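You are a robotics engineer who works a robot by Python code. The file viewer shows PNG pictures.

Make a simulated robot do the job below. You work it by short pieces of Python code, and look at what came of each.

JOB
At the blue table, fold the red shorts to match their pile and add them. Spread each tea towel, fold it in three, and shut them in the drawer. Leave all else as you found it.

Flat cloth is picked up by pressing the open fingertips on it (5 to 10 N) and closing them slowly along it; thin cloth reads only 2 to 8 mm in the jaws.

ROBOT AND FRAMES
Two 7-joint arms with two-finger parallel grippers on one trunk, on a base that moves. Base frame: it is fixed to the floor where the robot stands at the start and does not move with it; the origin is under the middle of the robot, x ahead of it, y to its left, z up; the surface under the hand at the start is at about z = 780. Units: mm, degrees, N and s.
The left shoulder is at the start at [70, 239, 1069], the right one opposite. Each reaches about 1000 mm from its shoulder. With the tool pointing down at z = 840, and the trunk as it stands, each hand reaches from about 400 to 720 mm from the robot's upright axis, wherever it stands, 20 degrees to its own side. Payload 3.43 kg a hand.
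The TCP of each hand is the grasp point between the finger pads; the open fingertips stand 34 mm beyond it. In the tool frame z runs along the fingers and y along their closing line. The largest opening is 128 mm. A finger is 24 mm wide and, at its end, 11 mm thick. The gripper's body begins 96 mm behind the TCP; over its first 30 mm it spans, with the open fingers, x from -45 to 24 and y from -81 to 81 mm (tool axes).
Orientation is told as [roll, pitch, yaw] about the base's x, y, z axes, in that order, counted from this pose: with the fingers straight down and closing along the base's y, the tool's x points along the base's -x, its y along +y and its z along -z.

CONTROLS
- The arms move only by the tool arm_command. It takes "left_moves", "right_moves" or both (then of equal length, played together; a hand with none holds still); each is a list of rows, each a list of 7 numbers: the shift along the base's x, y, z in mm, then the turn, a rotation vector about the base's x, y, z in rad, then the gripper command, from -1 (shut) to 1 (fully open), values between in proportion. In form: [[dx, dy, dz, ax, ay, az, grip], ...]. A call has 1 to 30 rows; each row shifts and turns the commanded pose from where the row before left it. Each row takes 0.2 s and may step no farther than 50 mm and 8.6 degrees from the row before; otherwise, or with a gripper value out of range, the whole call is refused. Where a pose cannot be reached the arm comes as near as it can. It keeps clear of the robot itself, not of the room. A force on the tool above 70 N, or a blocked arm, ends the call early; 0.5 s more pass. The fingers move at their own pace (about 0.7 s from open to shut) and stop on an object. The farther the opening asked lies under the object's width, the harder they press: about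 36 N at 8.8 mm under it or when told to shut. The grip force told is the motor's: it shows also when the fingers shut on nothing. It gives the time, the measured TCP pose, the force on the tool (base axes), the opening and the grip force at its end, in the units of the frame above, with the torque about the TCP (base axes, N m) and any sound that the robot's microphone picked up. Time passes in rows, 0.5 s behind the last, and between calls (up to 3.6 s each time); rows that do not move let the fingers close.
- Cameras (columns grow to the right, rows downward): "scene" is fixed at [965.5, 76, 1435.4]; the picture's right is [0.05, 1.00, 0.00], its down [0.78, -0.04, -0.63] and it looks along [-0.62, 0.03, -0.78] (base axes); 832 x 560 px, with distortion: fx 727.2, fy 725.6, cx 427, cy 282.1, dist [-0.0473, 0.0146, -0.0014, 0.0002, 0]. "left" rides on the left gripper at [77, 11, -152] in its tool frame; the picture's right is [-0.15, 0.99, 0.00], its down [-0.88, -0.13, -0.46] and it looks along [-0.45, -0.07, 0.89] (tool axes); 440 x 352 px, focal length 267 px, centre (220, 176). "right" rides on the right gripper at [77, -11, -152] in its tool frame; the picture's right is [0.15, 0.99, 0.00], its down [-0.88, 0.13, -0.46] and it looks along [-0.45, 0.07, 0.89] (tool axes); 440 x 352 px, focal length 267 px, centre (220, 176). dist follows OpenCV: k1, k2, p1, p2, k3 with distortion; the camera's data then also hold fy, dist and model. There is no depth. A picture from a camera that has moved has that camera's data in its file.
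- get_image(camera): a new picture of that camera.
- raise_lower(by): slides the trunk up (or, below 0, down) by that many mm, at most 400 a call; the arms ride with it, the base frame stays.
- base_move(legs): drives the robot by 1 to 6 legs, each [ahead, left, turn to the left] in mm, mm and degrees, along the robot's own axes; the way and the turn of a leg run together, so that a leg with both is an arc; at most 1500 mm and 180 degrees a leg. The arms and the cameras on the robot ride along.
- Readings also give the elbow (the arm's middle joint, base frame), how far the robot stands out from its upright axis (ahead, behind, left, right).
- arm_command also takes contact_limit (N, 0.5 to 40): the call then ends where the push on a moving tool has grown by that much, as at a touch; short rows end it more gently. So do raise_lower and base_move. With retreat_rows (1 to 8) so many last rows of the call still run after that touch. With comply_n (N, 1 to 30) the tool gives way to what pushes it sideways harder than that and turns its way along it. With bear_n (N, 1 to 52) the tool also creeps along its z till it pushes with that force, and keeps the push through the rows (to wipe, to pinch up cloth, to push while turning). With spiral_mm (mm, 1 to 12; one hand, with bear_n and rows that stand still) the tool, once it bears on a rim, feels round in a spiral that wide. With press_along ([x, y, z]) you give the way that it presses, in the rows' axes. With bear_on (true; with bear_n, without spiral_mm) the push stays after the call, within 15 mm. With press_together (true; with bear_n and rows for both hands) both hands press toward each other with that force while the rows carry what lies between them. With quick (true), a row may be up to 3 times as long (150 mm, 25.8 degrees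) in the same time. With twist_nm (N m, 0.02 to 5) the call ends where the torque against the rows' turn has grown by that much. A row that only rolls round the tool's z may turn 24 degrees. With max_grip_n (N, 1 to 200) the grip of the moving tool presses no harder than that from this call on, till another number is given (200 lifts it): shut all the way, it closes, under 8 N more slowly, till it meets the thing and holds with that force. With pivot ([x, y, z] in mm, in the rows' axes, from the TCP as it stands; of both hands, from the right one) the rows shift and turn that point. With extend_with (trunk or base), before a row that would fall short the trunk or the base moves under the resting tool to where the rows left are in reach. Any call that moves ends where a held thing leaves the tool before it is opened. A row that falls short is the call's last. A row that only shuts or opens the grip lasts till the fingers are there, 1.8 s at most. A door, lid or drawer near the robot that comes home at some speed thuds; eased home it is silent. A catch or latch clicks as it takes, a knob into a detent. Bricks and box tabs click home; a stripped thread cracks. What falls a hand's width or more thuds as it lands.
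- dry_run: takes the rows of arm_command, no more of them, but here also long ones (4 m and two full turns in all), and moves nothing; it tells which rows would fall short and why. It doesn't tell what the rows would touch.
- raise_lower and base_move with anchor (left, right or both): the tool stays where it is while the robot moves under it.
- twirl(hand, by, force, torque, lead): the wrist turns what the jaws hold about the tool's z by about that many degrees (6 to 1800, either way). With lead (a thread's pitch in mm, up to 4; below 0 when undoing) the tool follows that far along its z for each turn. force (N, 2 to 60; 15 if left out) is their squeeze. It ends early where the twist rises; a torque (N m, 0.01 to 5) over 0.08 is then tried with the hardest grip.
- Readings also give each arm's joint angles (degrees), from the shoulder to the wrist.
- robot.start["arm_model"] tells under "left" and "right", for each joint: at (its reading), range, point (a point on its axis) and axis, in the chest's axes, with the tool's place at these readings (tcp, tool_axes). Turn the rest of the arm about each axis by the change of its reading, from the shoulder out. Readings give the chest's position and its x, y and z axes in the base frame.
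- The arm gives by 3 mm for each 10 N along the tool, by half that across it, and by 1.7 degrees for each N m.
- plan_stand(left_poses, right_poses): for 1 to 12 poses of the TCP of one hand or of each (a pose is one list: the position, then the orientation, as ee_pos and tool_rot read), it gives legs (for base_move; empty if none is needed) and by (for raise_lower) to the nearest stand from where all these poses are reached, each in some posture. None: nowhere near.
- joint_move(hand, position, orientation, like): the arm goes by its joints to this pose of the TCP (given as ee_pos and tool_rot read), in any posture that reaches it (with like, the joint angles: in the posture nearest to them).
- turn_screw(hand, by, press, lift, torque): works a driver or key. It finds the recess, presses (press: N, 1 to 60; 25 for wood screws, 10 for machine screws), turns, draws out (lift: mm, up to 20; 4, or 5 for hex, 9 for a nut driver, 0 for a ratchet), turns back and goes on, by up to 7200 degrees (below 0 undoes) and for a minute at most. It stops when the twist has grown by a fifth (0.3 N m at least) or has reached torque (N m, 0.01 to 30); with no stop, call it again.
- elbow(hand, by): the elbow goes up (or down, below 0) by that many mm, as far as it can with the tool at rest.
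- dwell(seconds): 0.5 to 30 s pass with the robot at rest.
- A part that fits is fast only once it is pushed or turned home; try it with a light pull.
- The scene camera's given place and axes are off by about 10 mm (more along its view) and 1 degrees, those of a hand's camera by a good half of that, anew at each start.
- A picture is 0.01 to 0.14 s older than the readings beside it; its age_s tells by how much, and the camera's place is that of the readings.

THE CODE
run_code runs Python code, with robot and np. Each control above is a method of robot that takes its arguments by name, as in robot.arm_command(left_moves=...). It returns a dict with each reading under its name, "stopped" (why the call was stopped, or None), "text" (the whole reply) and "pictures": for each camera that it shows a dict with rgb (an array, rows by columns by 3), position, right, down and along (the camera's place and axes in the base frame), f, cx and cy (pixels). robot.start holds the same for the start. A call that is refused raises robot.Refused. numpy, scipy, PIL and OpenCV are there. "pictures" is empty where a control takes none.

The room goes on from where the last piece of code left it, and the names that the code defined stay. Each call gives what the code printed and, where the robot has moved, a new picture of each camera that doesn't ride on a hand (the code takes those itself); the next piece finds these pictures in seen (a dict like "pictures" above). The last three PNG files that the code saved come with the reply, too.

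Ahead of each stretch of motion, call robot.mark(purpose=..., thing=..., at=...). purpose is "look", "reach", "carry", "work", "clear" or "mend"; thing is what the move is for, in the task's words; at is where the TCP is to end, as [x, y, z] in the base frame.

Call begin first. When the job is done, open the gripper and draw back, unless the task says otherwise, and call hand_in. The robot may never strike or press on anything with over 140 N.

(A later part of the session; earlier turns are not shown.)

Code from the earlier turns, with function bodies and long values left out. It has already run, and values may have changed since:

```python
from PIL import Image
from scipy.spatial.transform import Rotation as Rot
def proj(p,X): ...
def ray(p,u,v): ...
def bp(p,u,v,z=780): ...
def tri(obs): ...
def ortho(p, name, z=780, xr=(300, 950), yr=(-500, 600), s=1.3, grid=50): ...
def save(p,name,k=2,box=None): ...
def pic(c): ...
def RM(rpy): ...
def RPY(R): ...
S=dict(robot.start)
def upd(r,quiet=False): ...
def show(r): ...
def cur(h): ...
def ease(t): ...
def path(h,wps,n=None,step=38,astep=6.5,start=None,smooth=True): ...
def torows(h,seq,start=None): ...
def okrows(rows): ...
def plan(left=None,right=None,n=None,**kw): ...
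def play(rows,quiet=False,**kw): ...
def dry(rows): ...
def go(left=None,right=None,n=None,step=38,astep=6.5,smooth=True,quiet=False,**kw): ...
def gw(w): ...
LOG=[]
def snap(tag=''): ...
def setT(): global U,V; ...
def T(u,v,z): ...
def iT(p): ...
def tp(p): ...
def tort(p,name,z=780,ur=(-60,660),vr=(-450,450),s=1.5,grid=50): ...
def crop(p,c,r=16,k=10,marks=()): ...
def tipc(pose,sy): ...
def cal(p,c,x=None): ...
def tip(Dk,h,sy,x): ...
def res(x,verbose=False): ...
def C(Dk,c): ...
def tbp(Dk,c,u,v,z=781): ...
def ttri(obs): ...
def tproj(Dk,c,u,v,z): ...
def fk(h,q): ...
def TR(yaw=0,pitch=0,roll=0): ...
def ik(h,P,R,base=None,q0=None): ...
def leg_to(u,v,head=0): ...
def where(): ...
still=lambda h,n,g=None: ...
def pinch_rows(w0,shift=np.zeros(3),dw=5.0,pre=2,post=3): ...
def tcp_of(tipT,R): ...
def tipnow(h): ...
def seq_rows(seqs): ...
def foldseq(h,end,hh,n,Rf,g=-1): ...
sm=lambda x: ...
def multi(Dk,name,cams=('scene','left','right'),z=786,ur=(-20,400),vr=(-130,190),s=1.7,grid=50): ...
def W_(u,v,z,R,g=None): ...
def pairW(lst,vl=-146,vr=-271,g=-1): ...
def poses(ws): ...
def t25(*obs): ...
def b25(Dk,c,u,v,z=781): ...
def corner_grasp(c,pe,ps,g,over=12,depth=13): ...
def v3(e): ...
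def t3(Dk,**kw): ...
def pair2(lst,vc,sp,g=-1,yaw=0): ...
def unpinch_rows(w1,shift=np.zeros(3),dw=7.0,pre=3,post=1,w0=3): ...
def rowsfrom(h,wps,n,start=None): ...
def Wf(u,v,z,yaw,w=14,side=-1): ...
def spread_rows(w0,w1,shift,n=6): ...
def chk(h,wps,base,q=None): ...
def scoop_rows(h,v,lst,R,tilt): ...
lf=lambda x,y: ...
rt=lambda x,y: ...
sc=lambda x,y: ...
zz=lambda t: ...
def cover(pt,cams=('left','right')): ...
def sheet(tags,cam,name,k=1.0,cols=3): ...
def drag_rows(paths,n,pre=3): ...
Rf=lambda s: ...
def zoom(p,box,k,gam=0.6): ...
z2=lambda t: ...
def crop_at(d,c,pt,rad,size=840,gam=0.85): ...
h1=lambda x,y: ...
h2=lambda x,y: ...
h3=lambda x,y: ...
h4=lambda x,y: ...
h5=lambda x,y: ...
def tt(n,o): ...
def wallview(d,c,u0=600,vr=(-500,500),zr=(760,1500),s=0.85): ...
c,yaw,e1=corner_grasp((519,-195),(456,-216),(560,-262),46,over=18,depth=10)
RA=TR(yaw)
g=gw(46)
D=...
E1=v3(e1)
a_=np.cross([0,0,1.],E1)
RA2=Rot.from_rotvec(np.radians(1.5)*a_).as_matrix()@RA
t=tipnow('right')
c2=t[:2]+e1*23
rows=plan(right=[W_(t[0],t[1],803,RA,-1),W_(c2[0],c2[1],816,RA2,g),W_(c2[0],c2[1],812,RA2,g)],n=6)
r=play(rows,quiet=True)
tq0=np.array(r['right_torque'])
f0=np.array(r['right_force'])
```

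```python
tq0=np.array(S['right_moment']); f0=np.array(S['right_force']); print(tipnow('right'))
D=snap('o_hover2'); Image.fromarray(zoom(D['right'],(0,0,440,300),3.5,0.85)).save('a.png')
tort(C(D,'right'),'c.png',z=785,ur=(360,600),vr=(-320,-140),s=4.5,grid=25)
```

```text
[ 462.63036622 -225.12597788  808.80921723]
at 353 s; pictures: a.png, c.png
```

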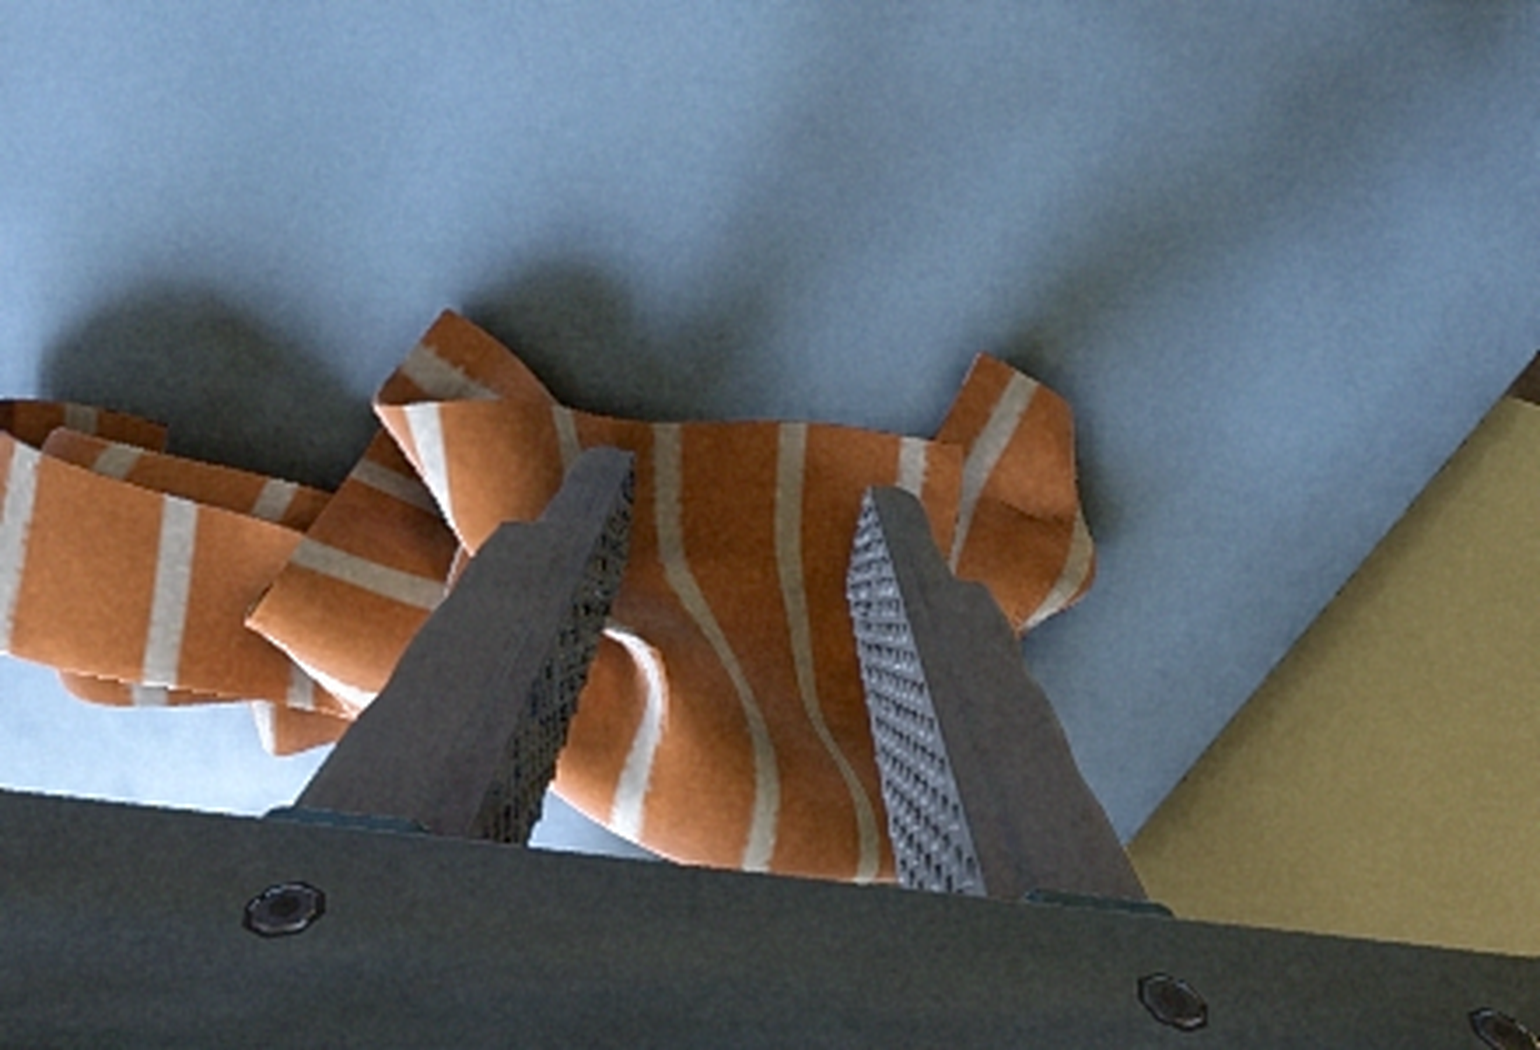

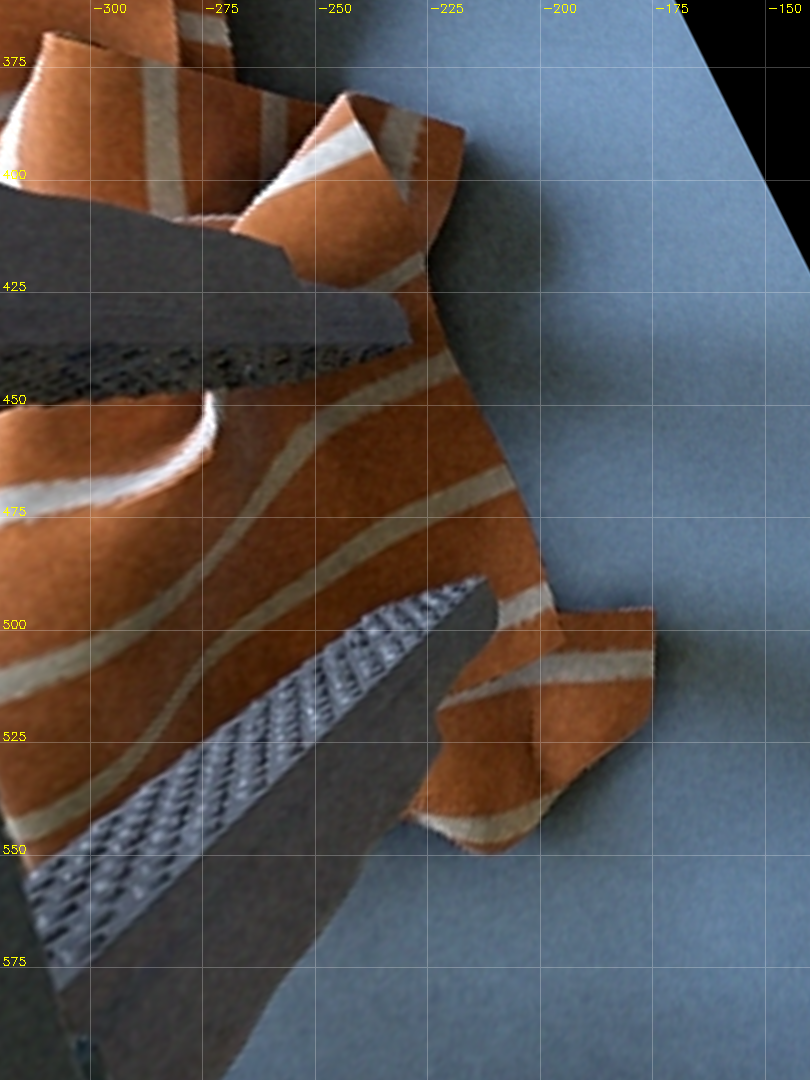

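```python
c2=np.array([468,-219.])
rows=plan(right=[W_(c2[0],c2[1],800,RA2,g),W_(c2[0],c2[1],784,RA2,g)],n=4)
r=play(rows,quiet=True)
r=play({'right':still('right',4,g)},bear_n=8,quiet=True)
def load_offset(h,tq0,f0,a):
    dq=np.array(S[h+'_moment'])-tq0; df=np.array(S[h+'_force'])-f0
    d=-(dq@a-np.cross([0,0,-0.034],df)@a)/df[2]*1000
    print('tip',np.round(tipnow(h),1),'rot',S[h+'_tool_rot'],'dM',dq,'dF',df,'load offset mm',round(d,1)); return d
load_offset('right',tq0,f0,a_)
D=snap('o_press2'); Image.fromarray(zoom(D['right'],(0,0,440,300),3.5,0.85)).save('b.png')
```

```text
tip [ 468.3 -218.2  782.9] rot [1.3, 0.2, -83.4] dM [-0.01  0.07  0.01] dF [-0.6 -0.8  6.7] load offset mm 7.1
at 356 s; pictures: scene, b.png
```

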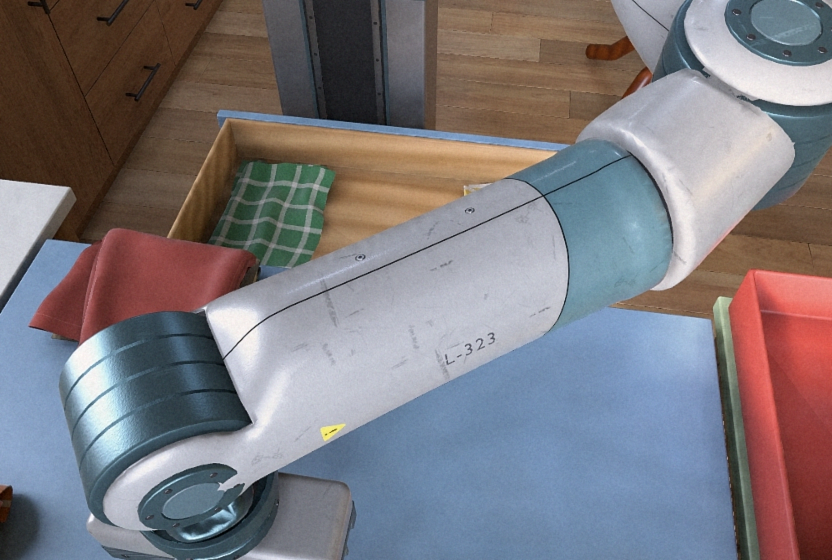

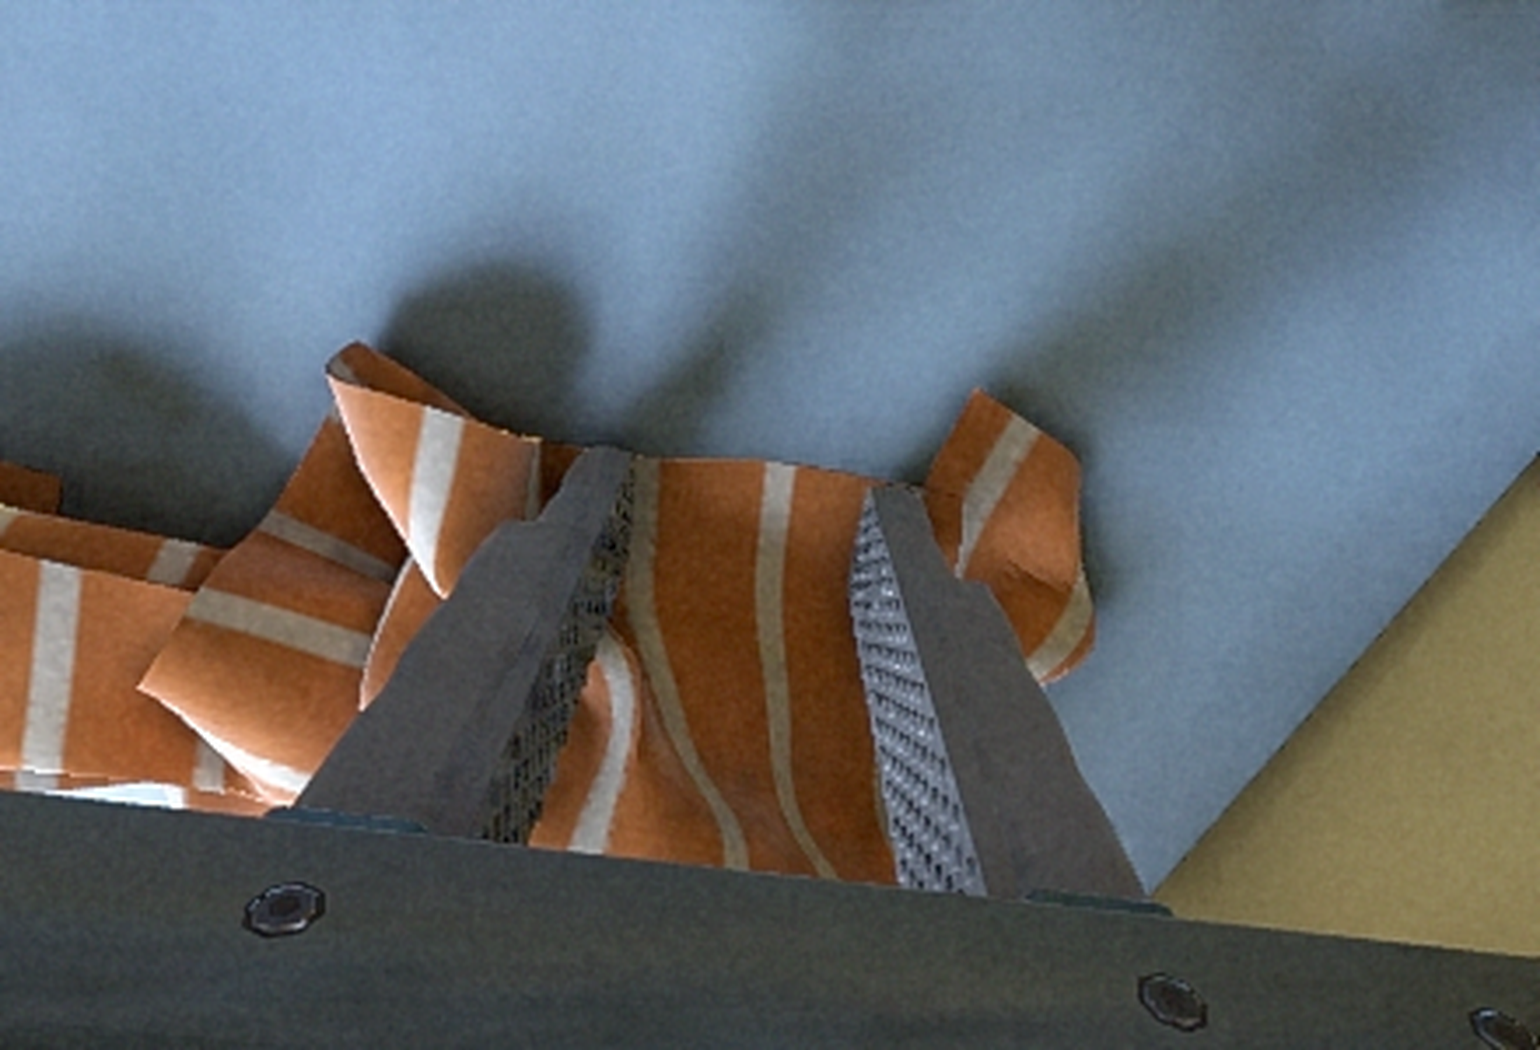

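```python
pr=pinch_rows(46,shift=-20*E1,pre=1)
nn=len(pr)-4
for x in pr[1:1+nn]: x[3:6]=map(float,np.radians(1.0)/nn*a_)
r=play({'right':pr},bear_n=8); print(tipnow('right'))
D=snap('o_pinch2')
Image.fromarray(zoom(D['right'],(0,0,440,300),3.5,0.85)).save('b.png')
Image.fromarray(zoom(D['left'],(0,120,160,300),5,0.7)).save('a.png')
```

```text
t 358.3 stopped: None
left [825.5 -20.6 939.8] [  0.1   0.  -11.9] F [ 0.4  0.3 -0.2] w 14.8 gf 0.0 q [ 82.  23. -88.  76.  83. -87.  53.] el [650.0, 271.0, 1200.0]
right [ 869.3 -271.   816.5] [  2.5  -0.1 -83.2] F [-0.8  0.9  8.2] w 2.3 gf 35.8 q [ 67.   2. -59.  31.  53. -82.  96.] el [523.0, -320.0, 1105.0]
  > right joints allow a turn about the tool's z of: [80.0, -270.0]
[ 488.66098555 -211.10337055  782.5324122 ]
at 358 s; pictures: scene, b.png, a.png
```

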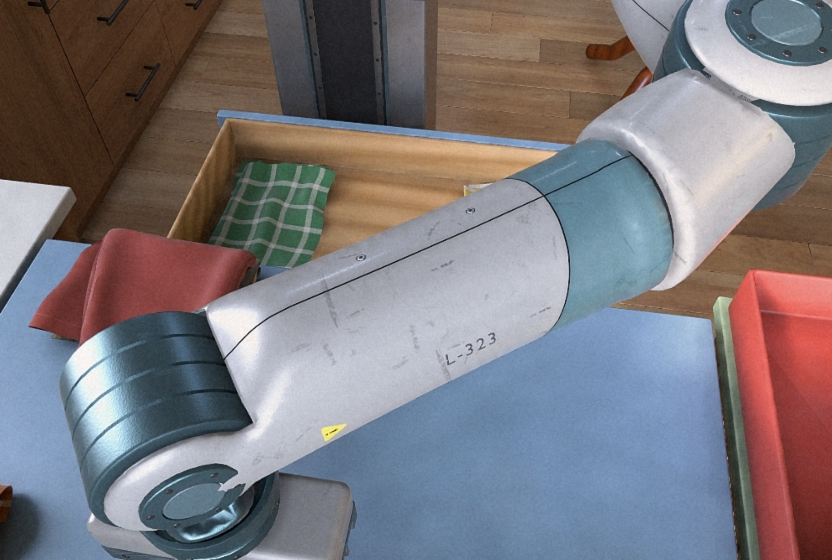

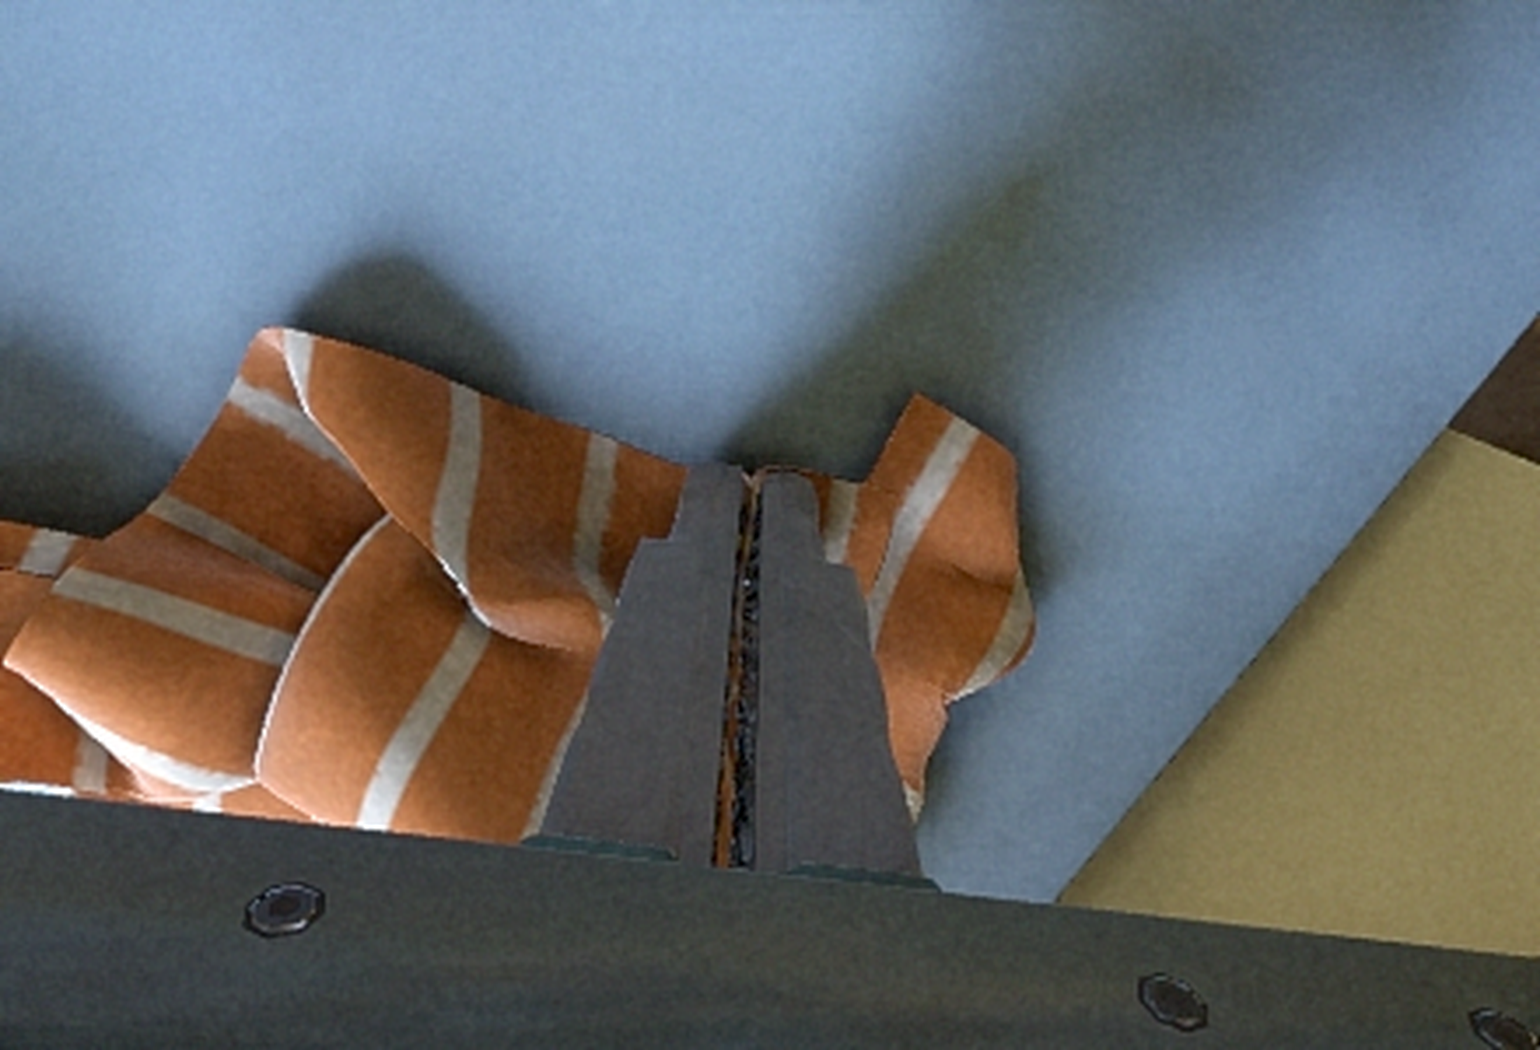

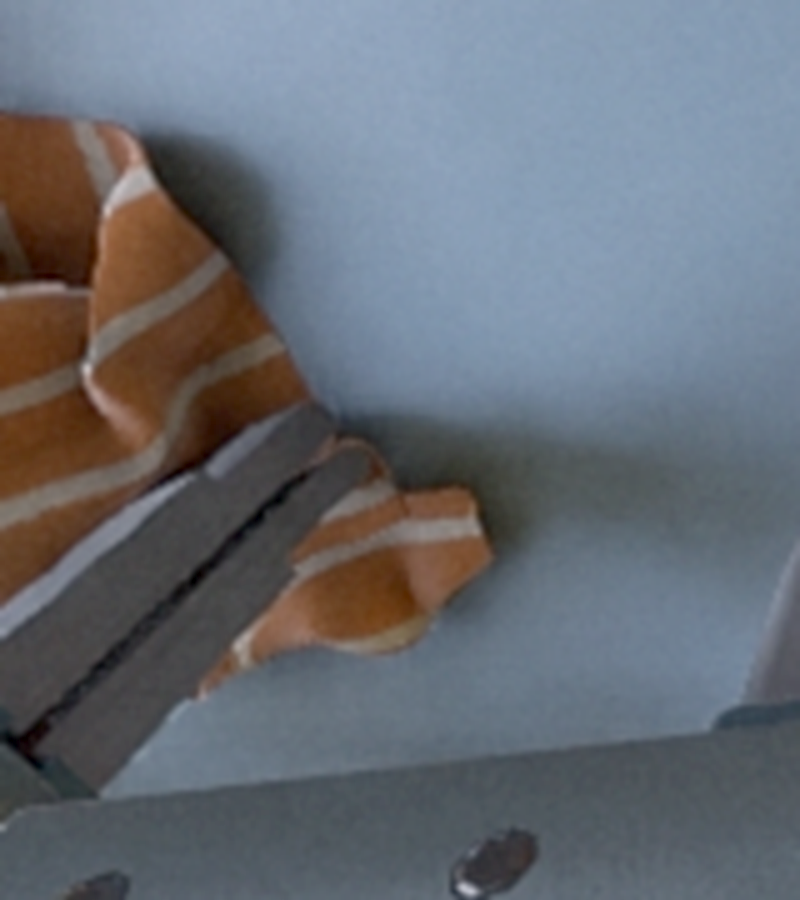

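```python
robot.mark(purpose='work',thing='orange tea towel',at=list(map(float,W_(455,-285,885,TR(5))[0])))
rows=plan(right=[W_(484,-213,812,TR(-70),-1),W_(466,-245,865,TR(-35),-1),W_(455,-285,885,TR(5),-1)],
          left=[W_(430,-55,890,TR(0,15,-10),gw(14))],step=20)
r=dry(rows)
if 'every row' in r['text']:
    r=play(rows); print(tipnow('left'),tipnow('right'))
    D=snap('o_lift1')
    Image.fromarray(np.hstack([zoom(D['left'],(0,0,440,352),2,0.85),zoom(D['right'],(0,0,440,352),2,0.85)])).save('b.png')
    multi(D,'c.png',cams=('left','right'),z=784,ur=(280,640),vr=(-420,-100),s=2.6)
```

```text
14 rows: every row is in reach
t 361.6 stopped: None
left [838.4 -99.1 921.7] [-10.1 -14.7 -10.5] F [ 0.9  0.8 -0.4] w 14.8 gf 0.0 q [ 78.  22. -86.  82.  70. -72.  61.] el [645.0, 262.0, 1169.0]
right [ 822.1 -336.8  916.3] [ 0.   0.2 -6.8] F [0.9 0.4 0.5] w 2.3 gf 35.6 q [ 71.  18. -64.  58.  64. -97.  29.] el [495.0, -434.0, 1132.0]
  > left joints allow a turn about the tool's z of: [230.0, -160.0]
  > right joints allow a turn about the tool's z of: [150.0, -200.0]
[430.73570598 -55.23873204 889.32254193] [ 454.24159313 -285.53228981  882.30020714]
at 362 s; pictures: scene, b.png, c.png
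```

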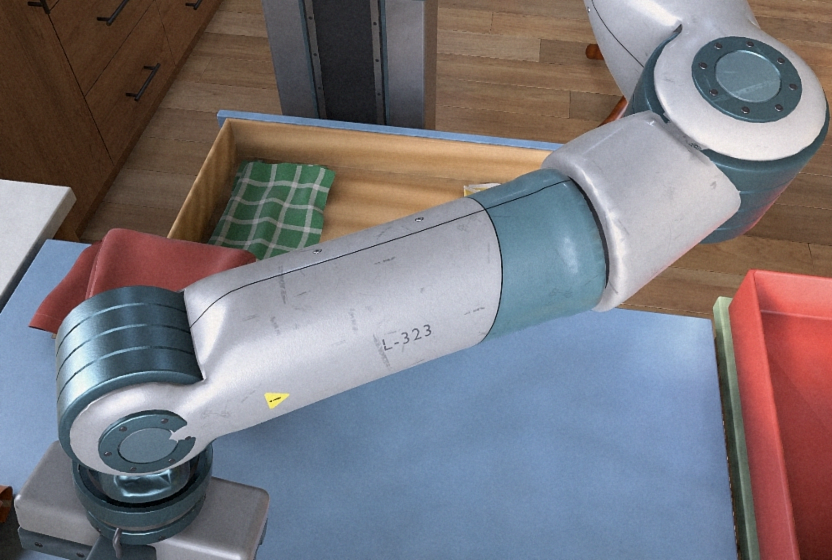

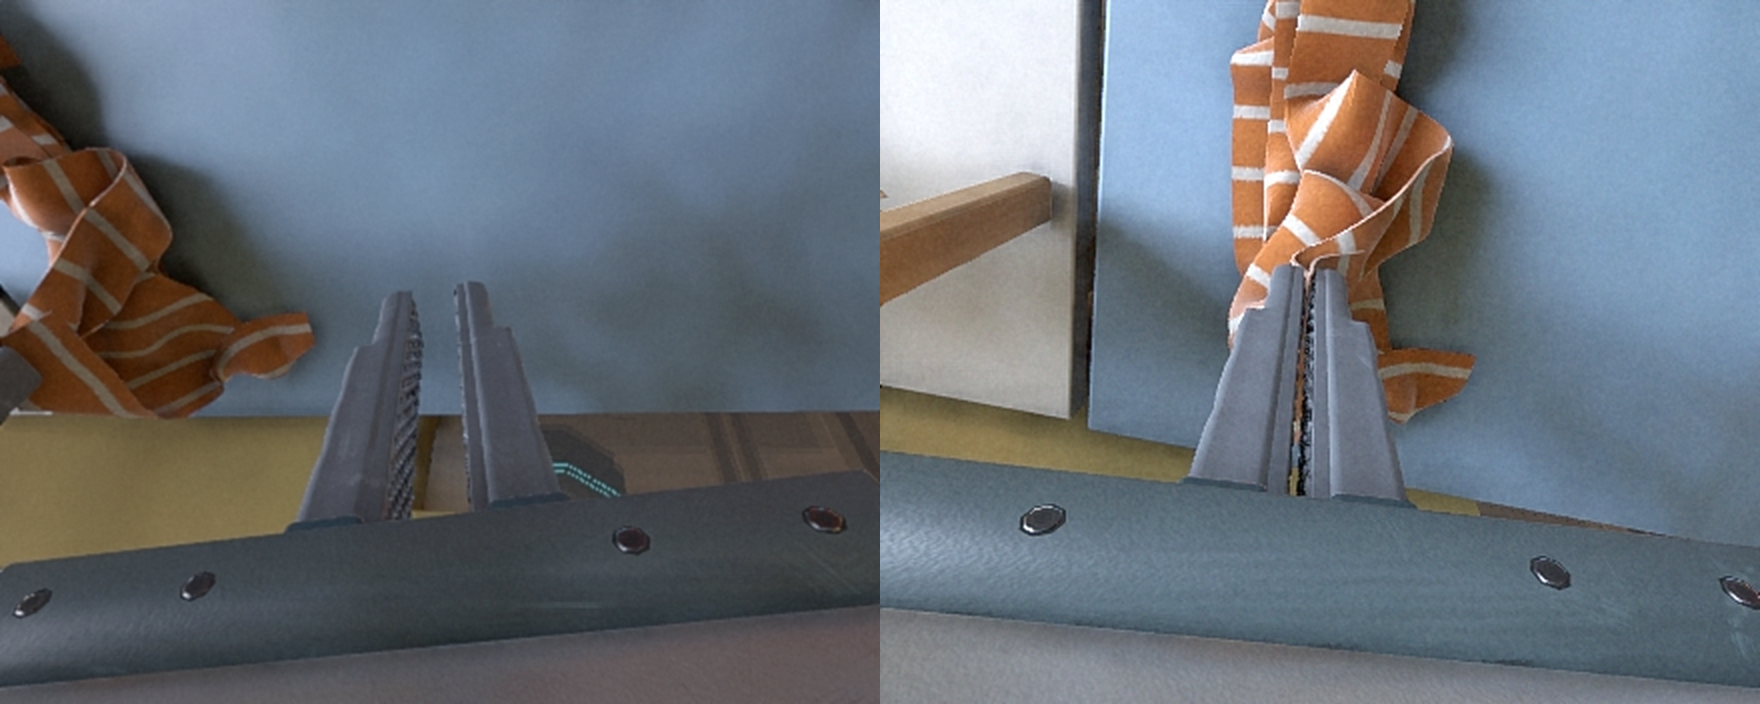

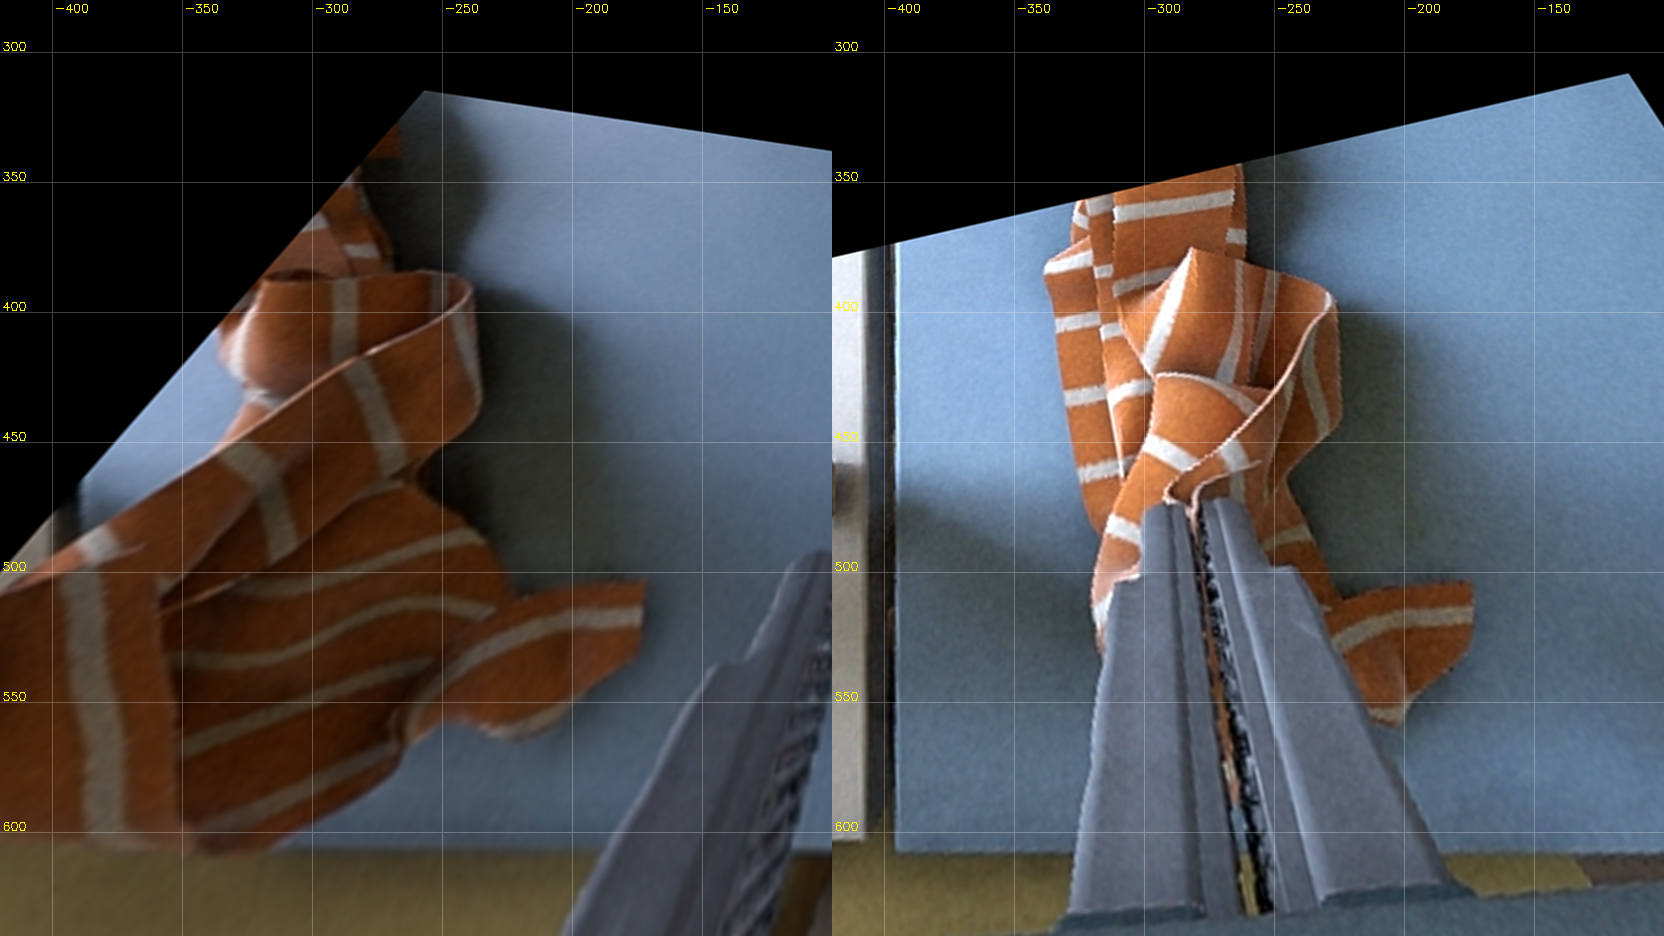

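```python
Image.fromarray(zoom(D['left'],(0,60,180,220),8,0.65)).save('a.png')
Image.fromarray(zoom(D['right'],(220,120,320,220),8,0.7)).save('b.png')
lf=lambda x,y:(D,'left',x/2,y/2); rt=lambda x,y:(D,'right',(x-880)/2,y/2)
tt('B',[lf(309,312),rt(1475,354)]); tt('B2',[lf(314,340),rt(1468,381)]); tt('hump',[lf(262,380),rt(1402,422)])
```

```text
B [ 506.2 -172.   779.4] 1.1
B2 [ 522.7 -172.2  786.9] 2.3
hump [ 543.8 -210.5  807.2] 0.4
at 362 s; pictures: a.png, b.png
```

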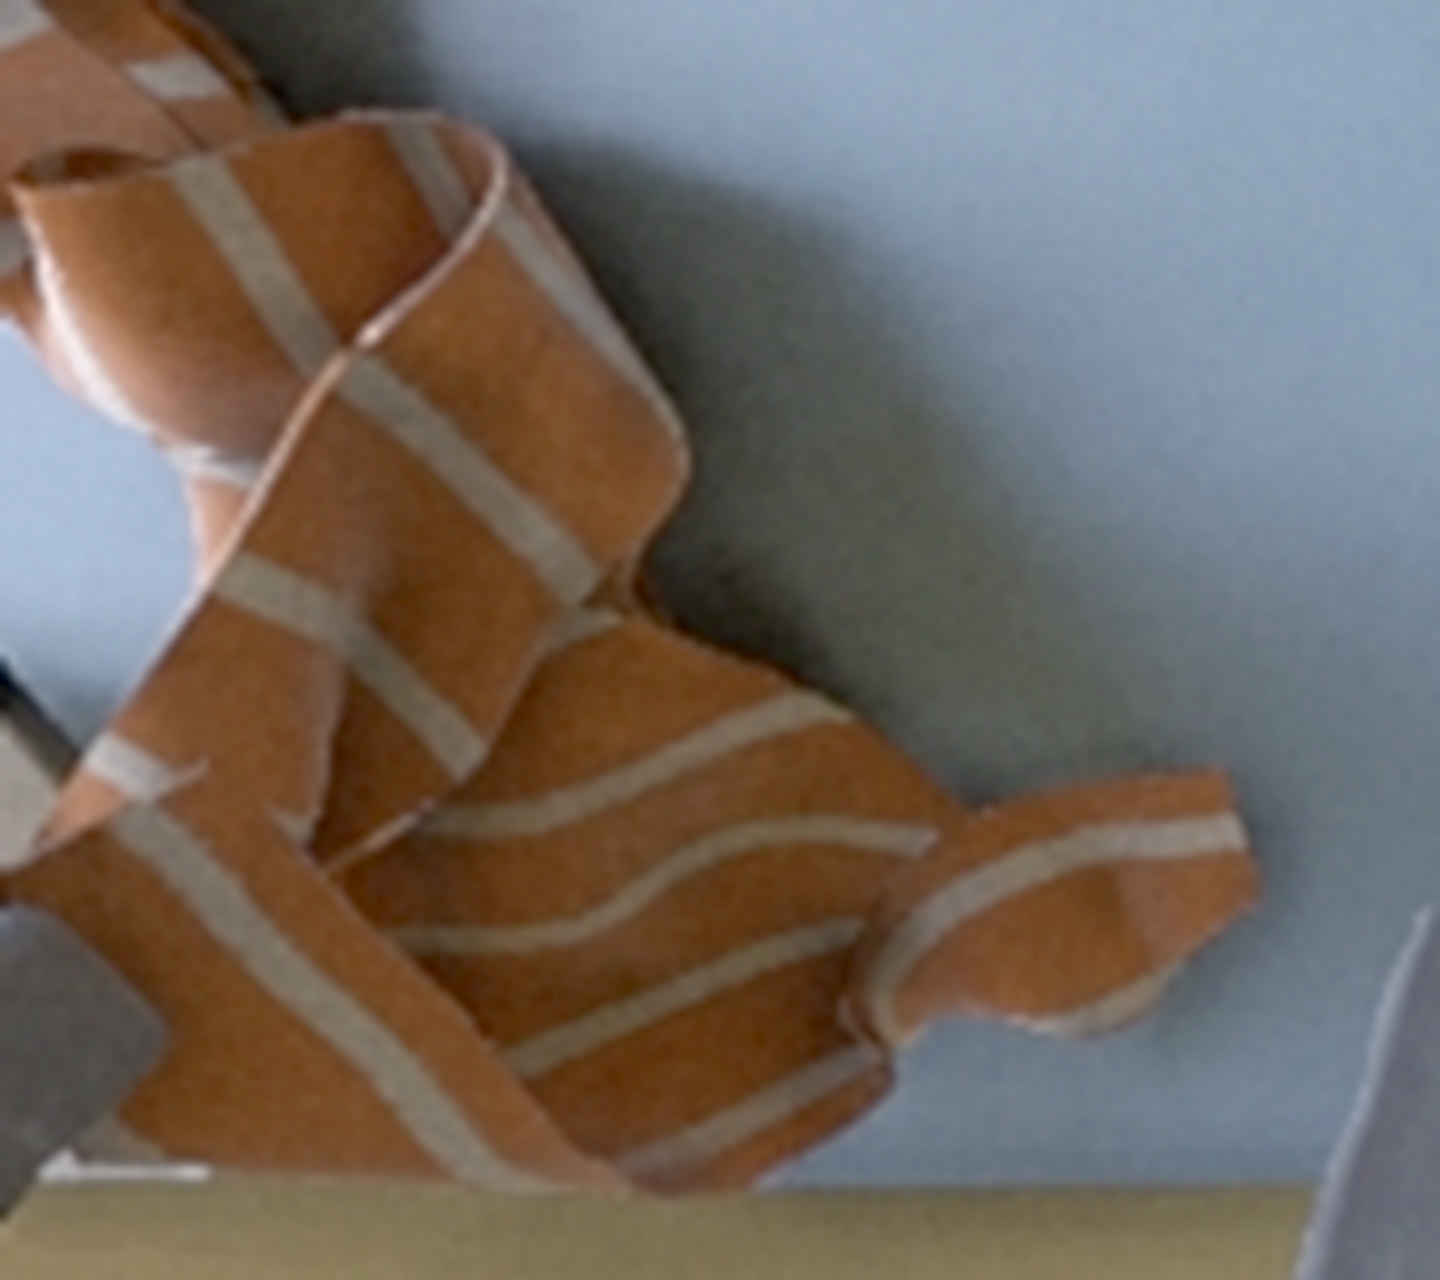

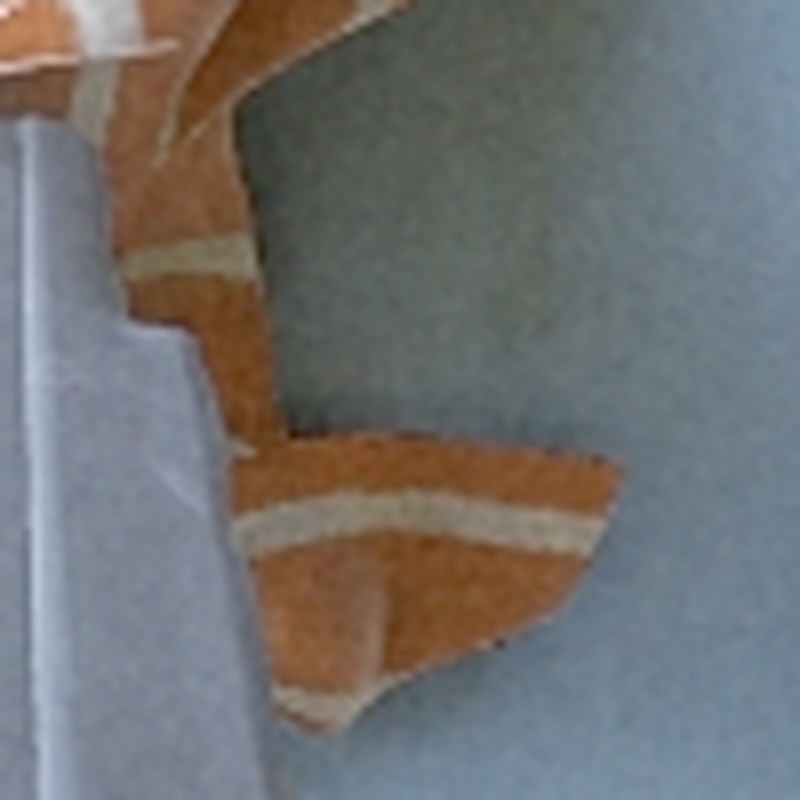

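```python
L={d.get('tag'):d for d in LOG}
sheet(['look1','after drive','overpile','laid2','o_hi','g_hang'],'right','a.png',1.35,3)
sheet(['look1','after drive','overpile','laid2','g_d1','lay2'],'left','b.png',1.35,3)
print(tbp(D,'right',(1050-880)/2,218/2,780),tbp(D,'right',(1050-880)/2,178/2,780),tbp(D,'right',(1025-880)/2,172/2,780))
```

```text
[ 478.8 -421.   780. ] [ 457.9 -421.2  780. ] [ 457.7 -433.6  780. ]
at 362 s; pictures: a.png, b.png
```

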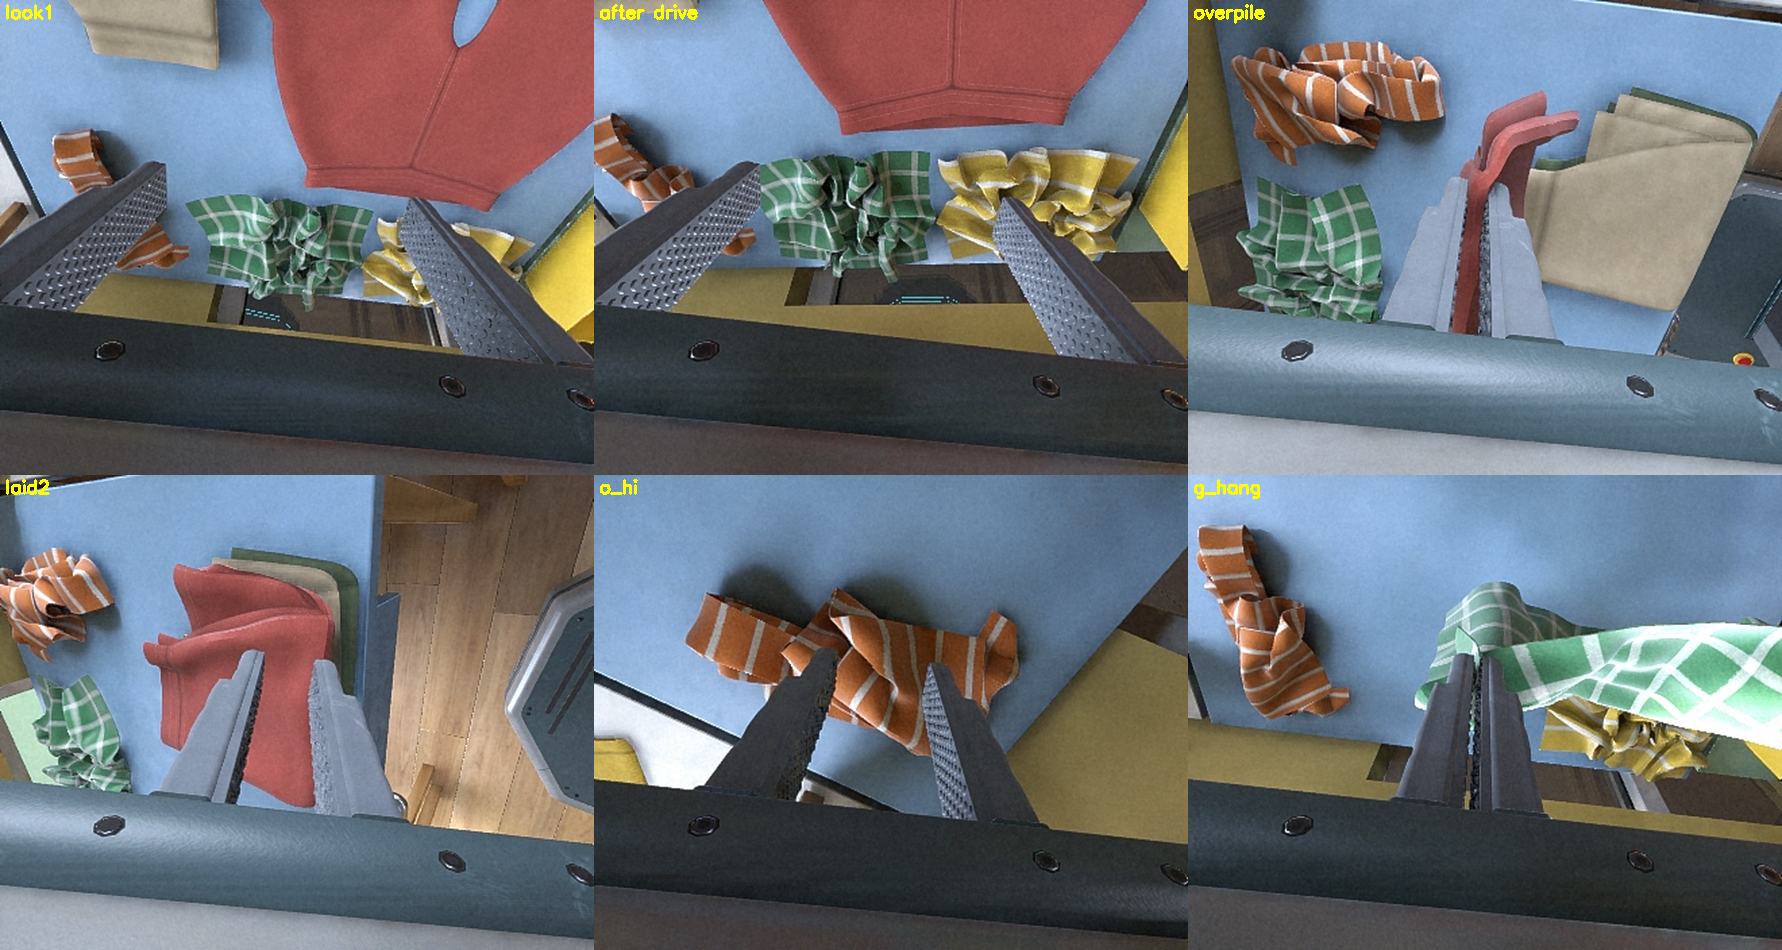

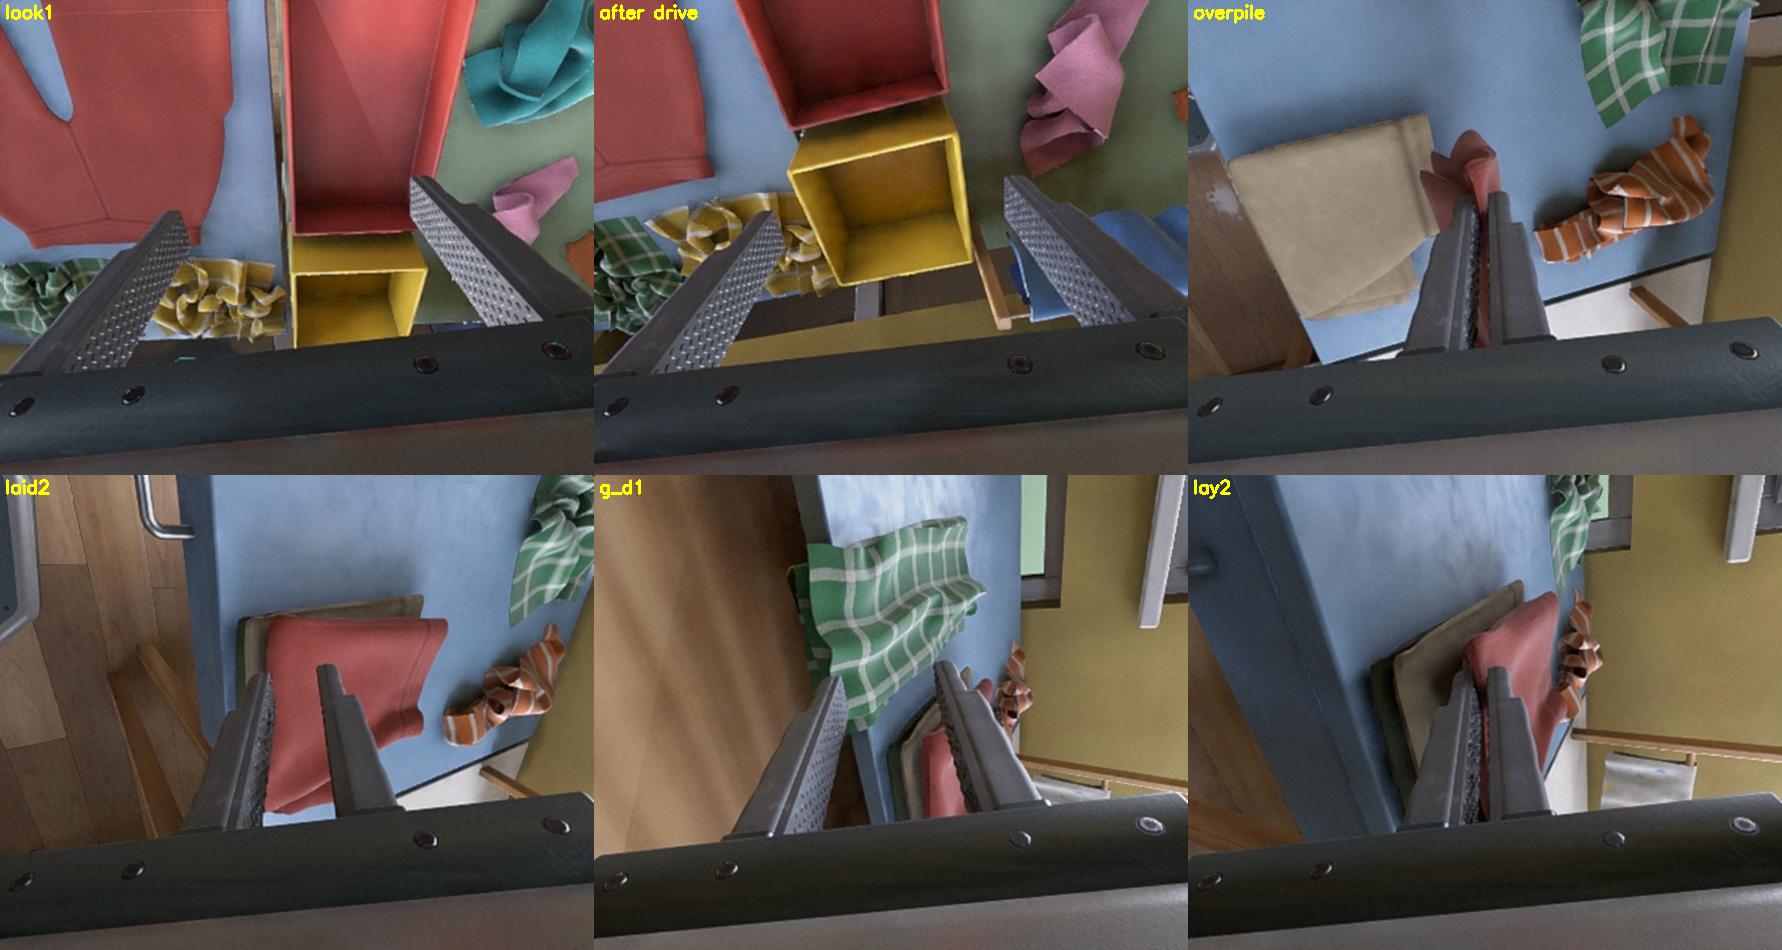

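```python
robot.mark(purpose='reach',thing='orange tea towel',at=list(map(float,W_(521,-186,787,TR(-90,28))[0])))
RB=TR(-90,28)
rows=plan(right=[W_(445,-285,892,TR(50),-1),W_(440,-283,895,TR(80),-1)],
          left=[W_(480,-120,860,TR(-55,22,-4),-1),W_(515,-178,822,RB,-1),W_(521,-186,800,RB,-1)],step=22)
r=dry(rows)
if 'every row' in r['text']:
    r=play(rows); print(tipnow('left'),tipnow('right'))
    D=snap('o_B0')
    Image.fromarray(np.hstack([zoom(D['left'],(0,0,440,352),2,0.85),zoom(D['right'],(0,0,440,352),2,0.85)])).save('b.png')
    multi(D,'c.png',cams=('left','right'),z=782,ur=(380,620),vr=(-330,-110),s=3.8,grid=25)
```

```text
16 rows: every row is in reach
t 366.2 stopped: None
left [ 890.9 -249.8  829.6] [  27.9   -0.2 -101.5] F [ 1.3  0.1 -1.5] w 0.0 gf 28.2 q [  77.   -8. -105.   42.   64.  -56.  -26.] el [605.0, 46.0, 1149.0]
right [ 808.  -331.3  929.2] [ 0.3  0.  68.4] F [ 0.6 -0.5  0.6] w 2.3 gf 36.5 q [ 74.  21. -70.  64.  70. -95. -42.] el [489.0, -454.0, 1149.0]
  > left joints allow a turn about the tool's z of: [140.0, -210.0]
  > right joints allow a turn about the tool's z of: [20.0, -80.0]
[ 519.99775908 -186.42735355  799.55215164] [ 439.26209788 -282.96512045  895.20046606]
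at 366 s; pictures: scene, b.png, c.png
```

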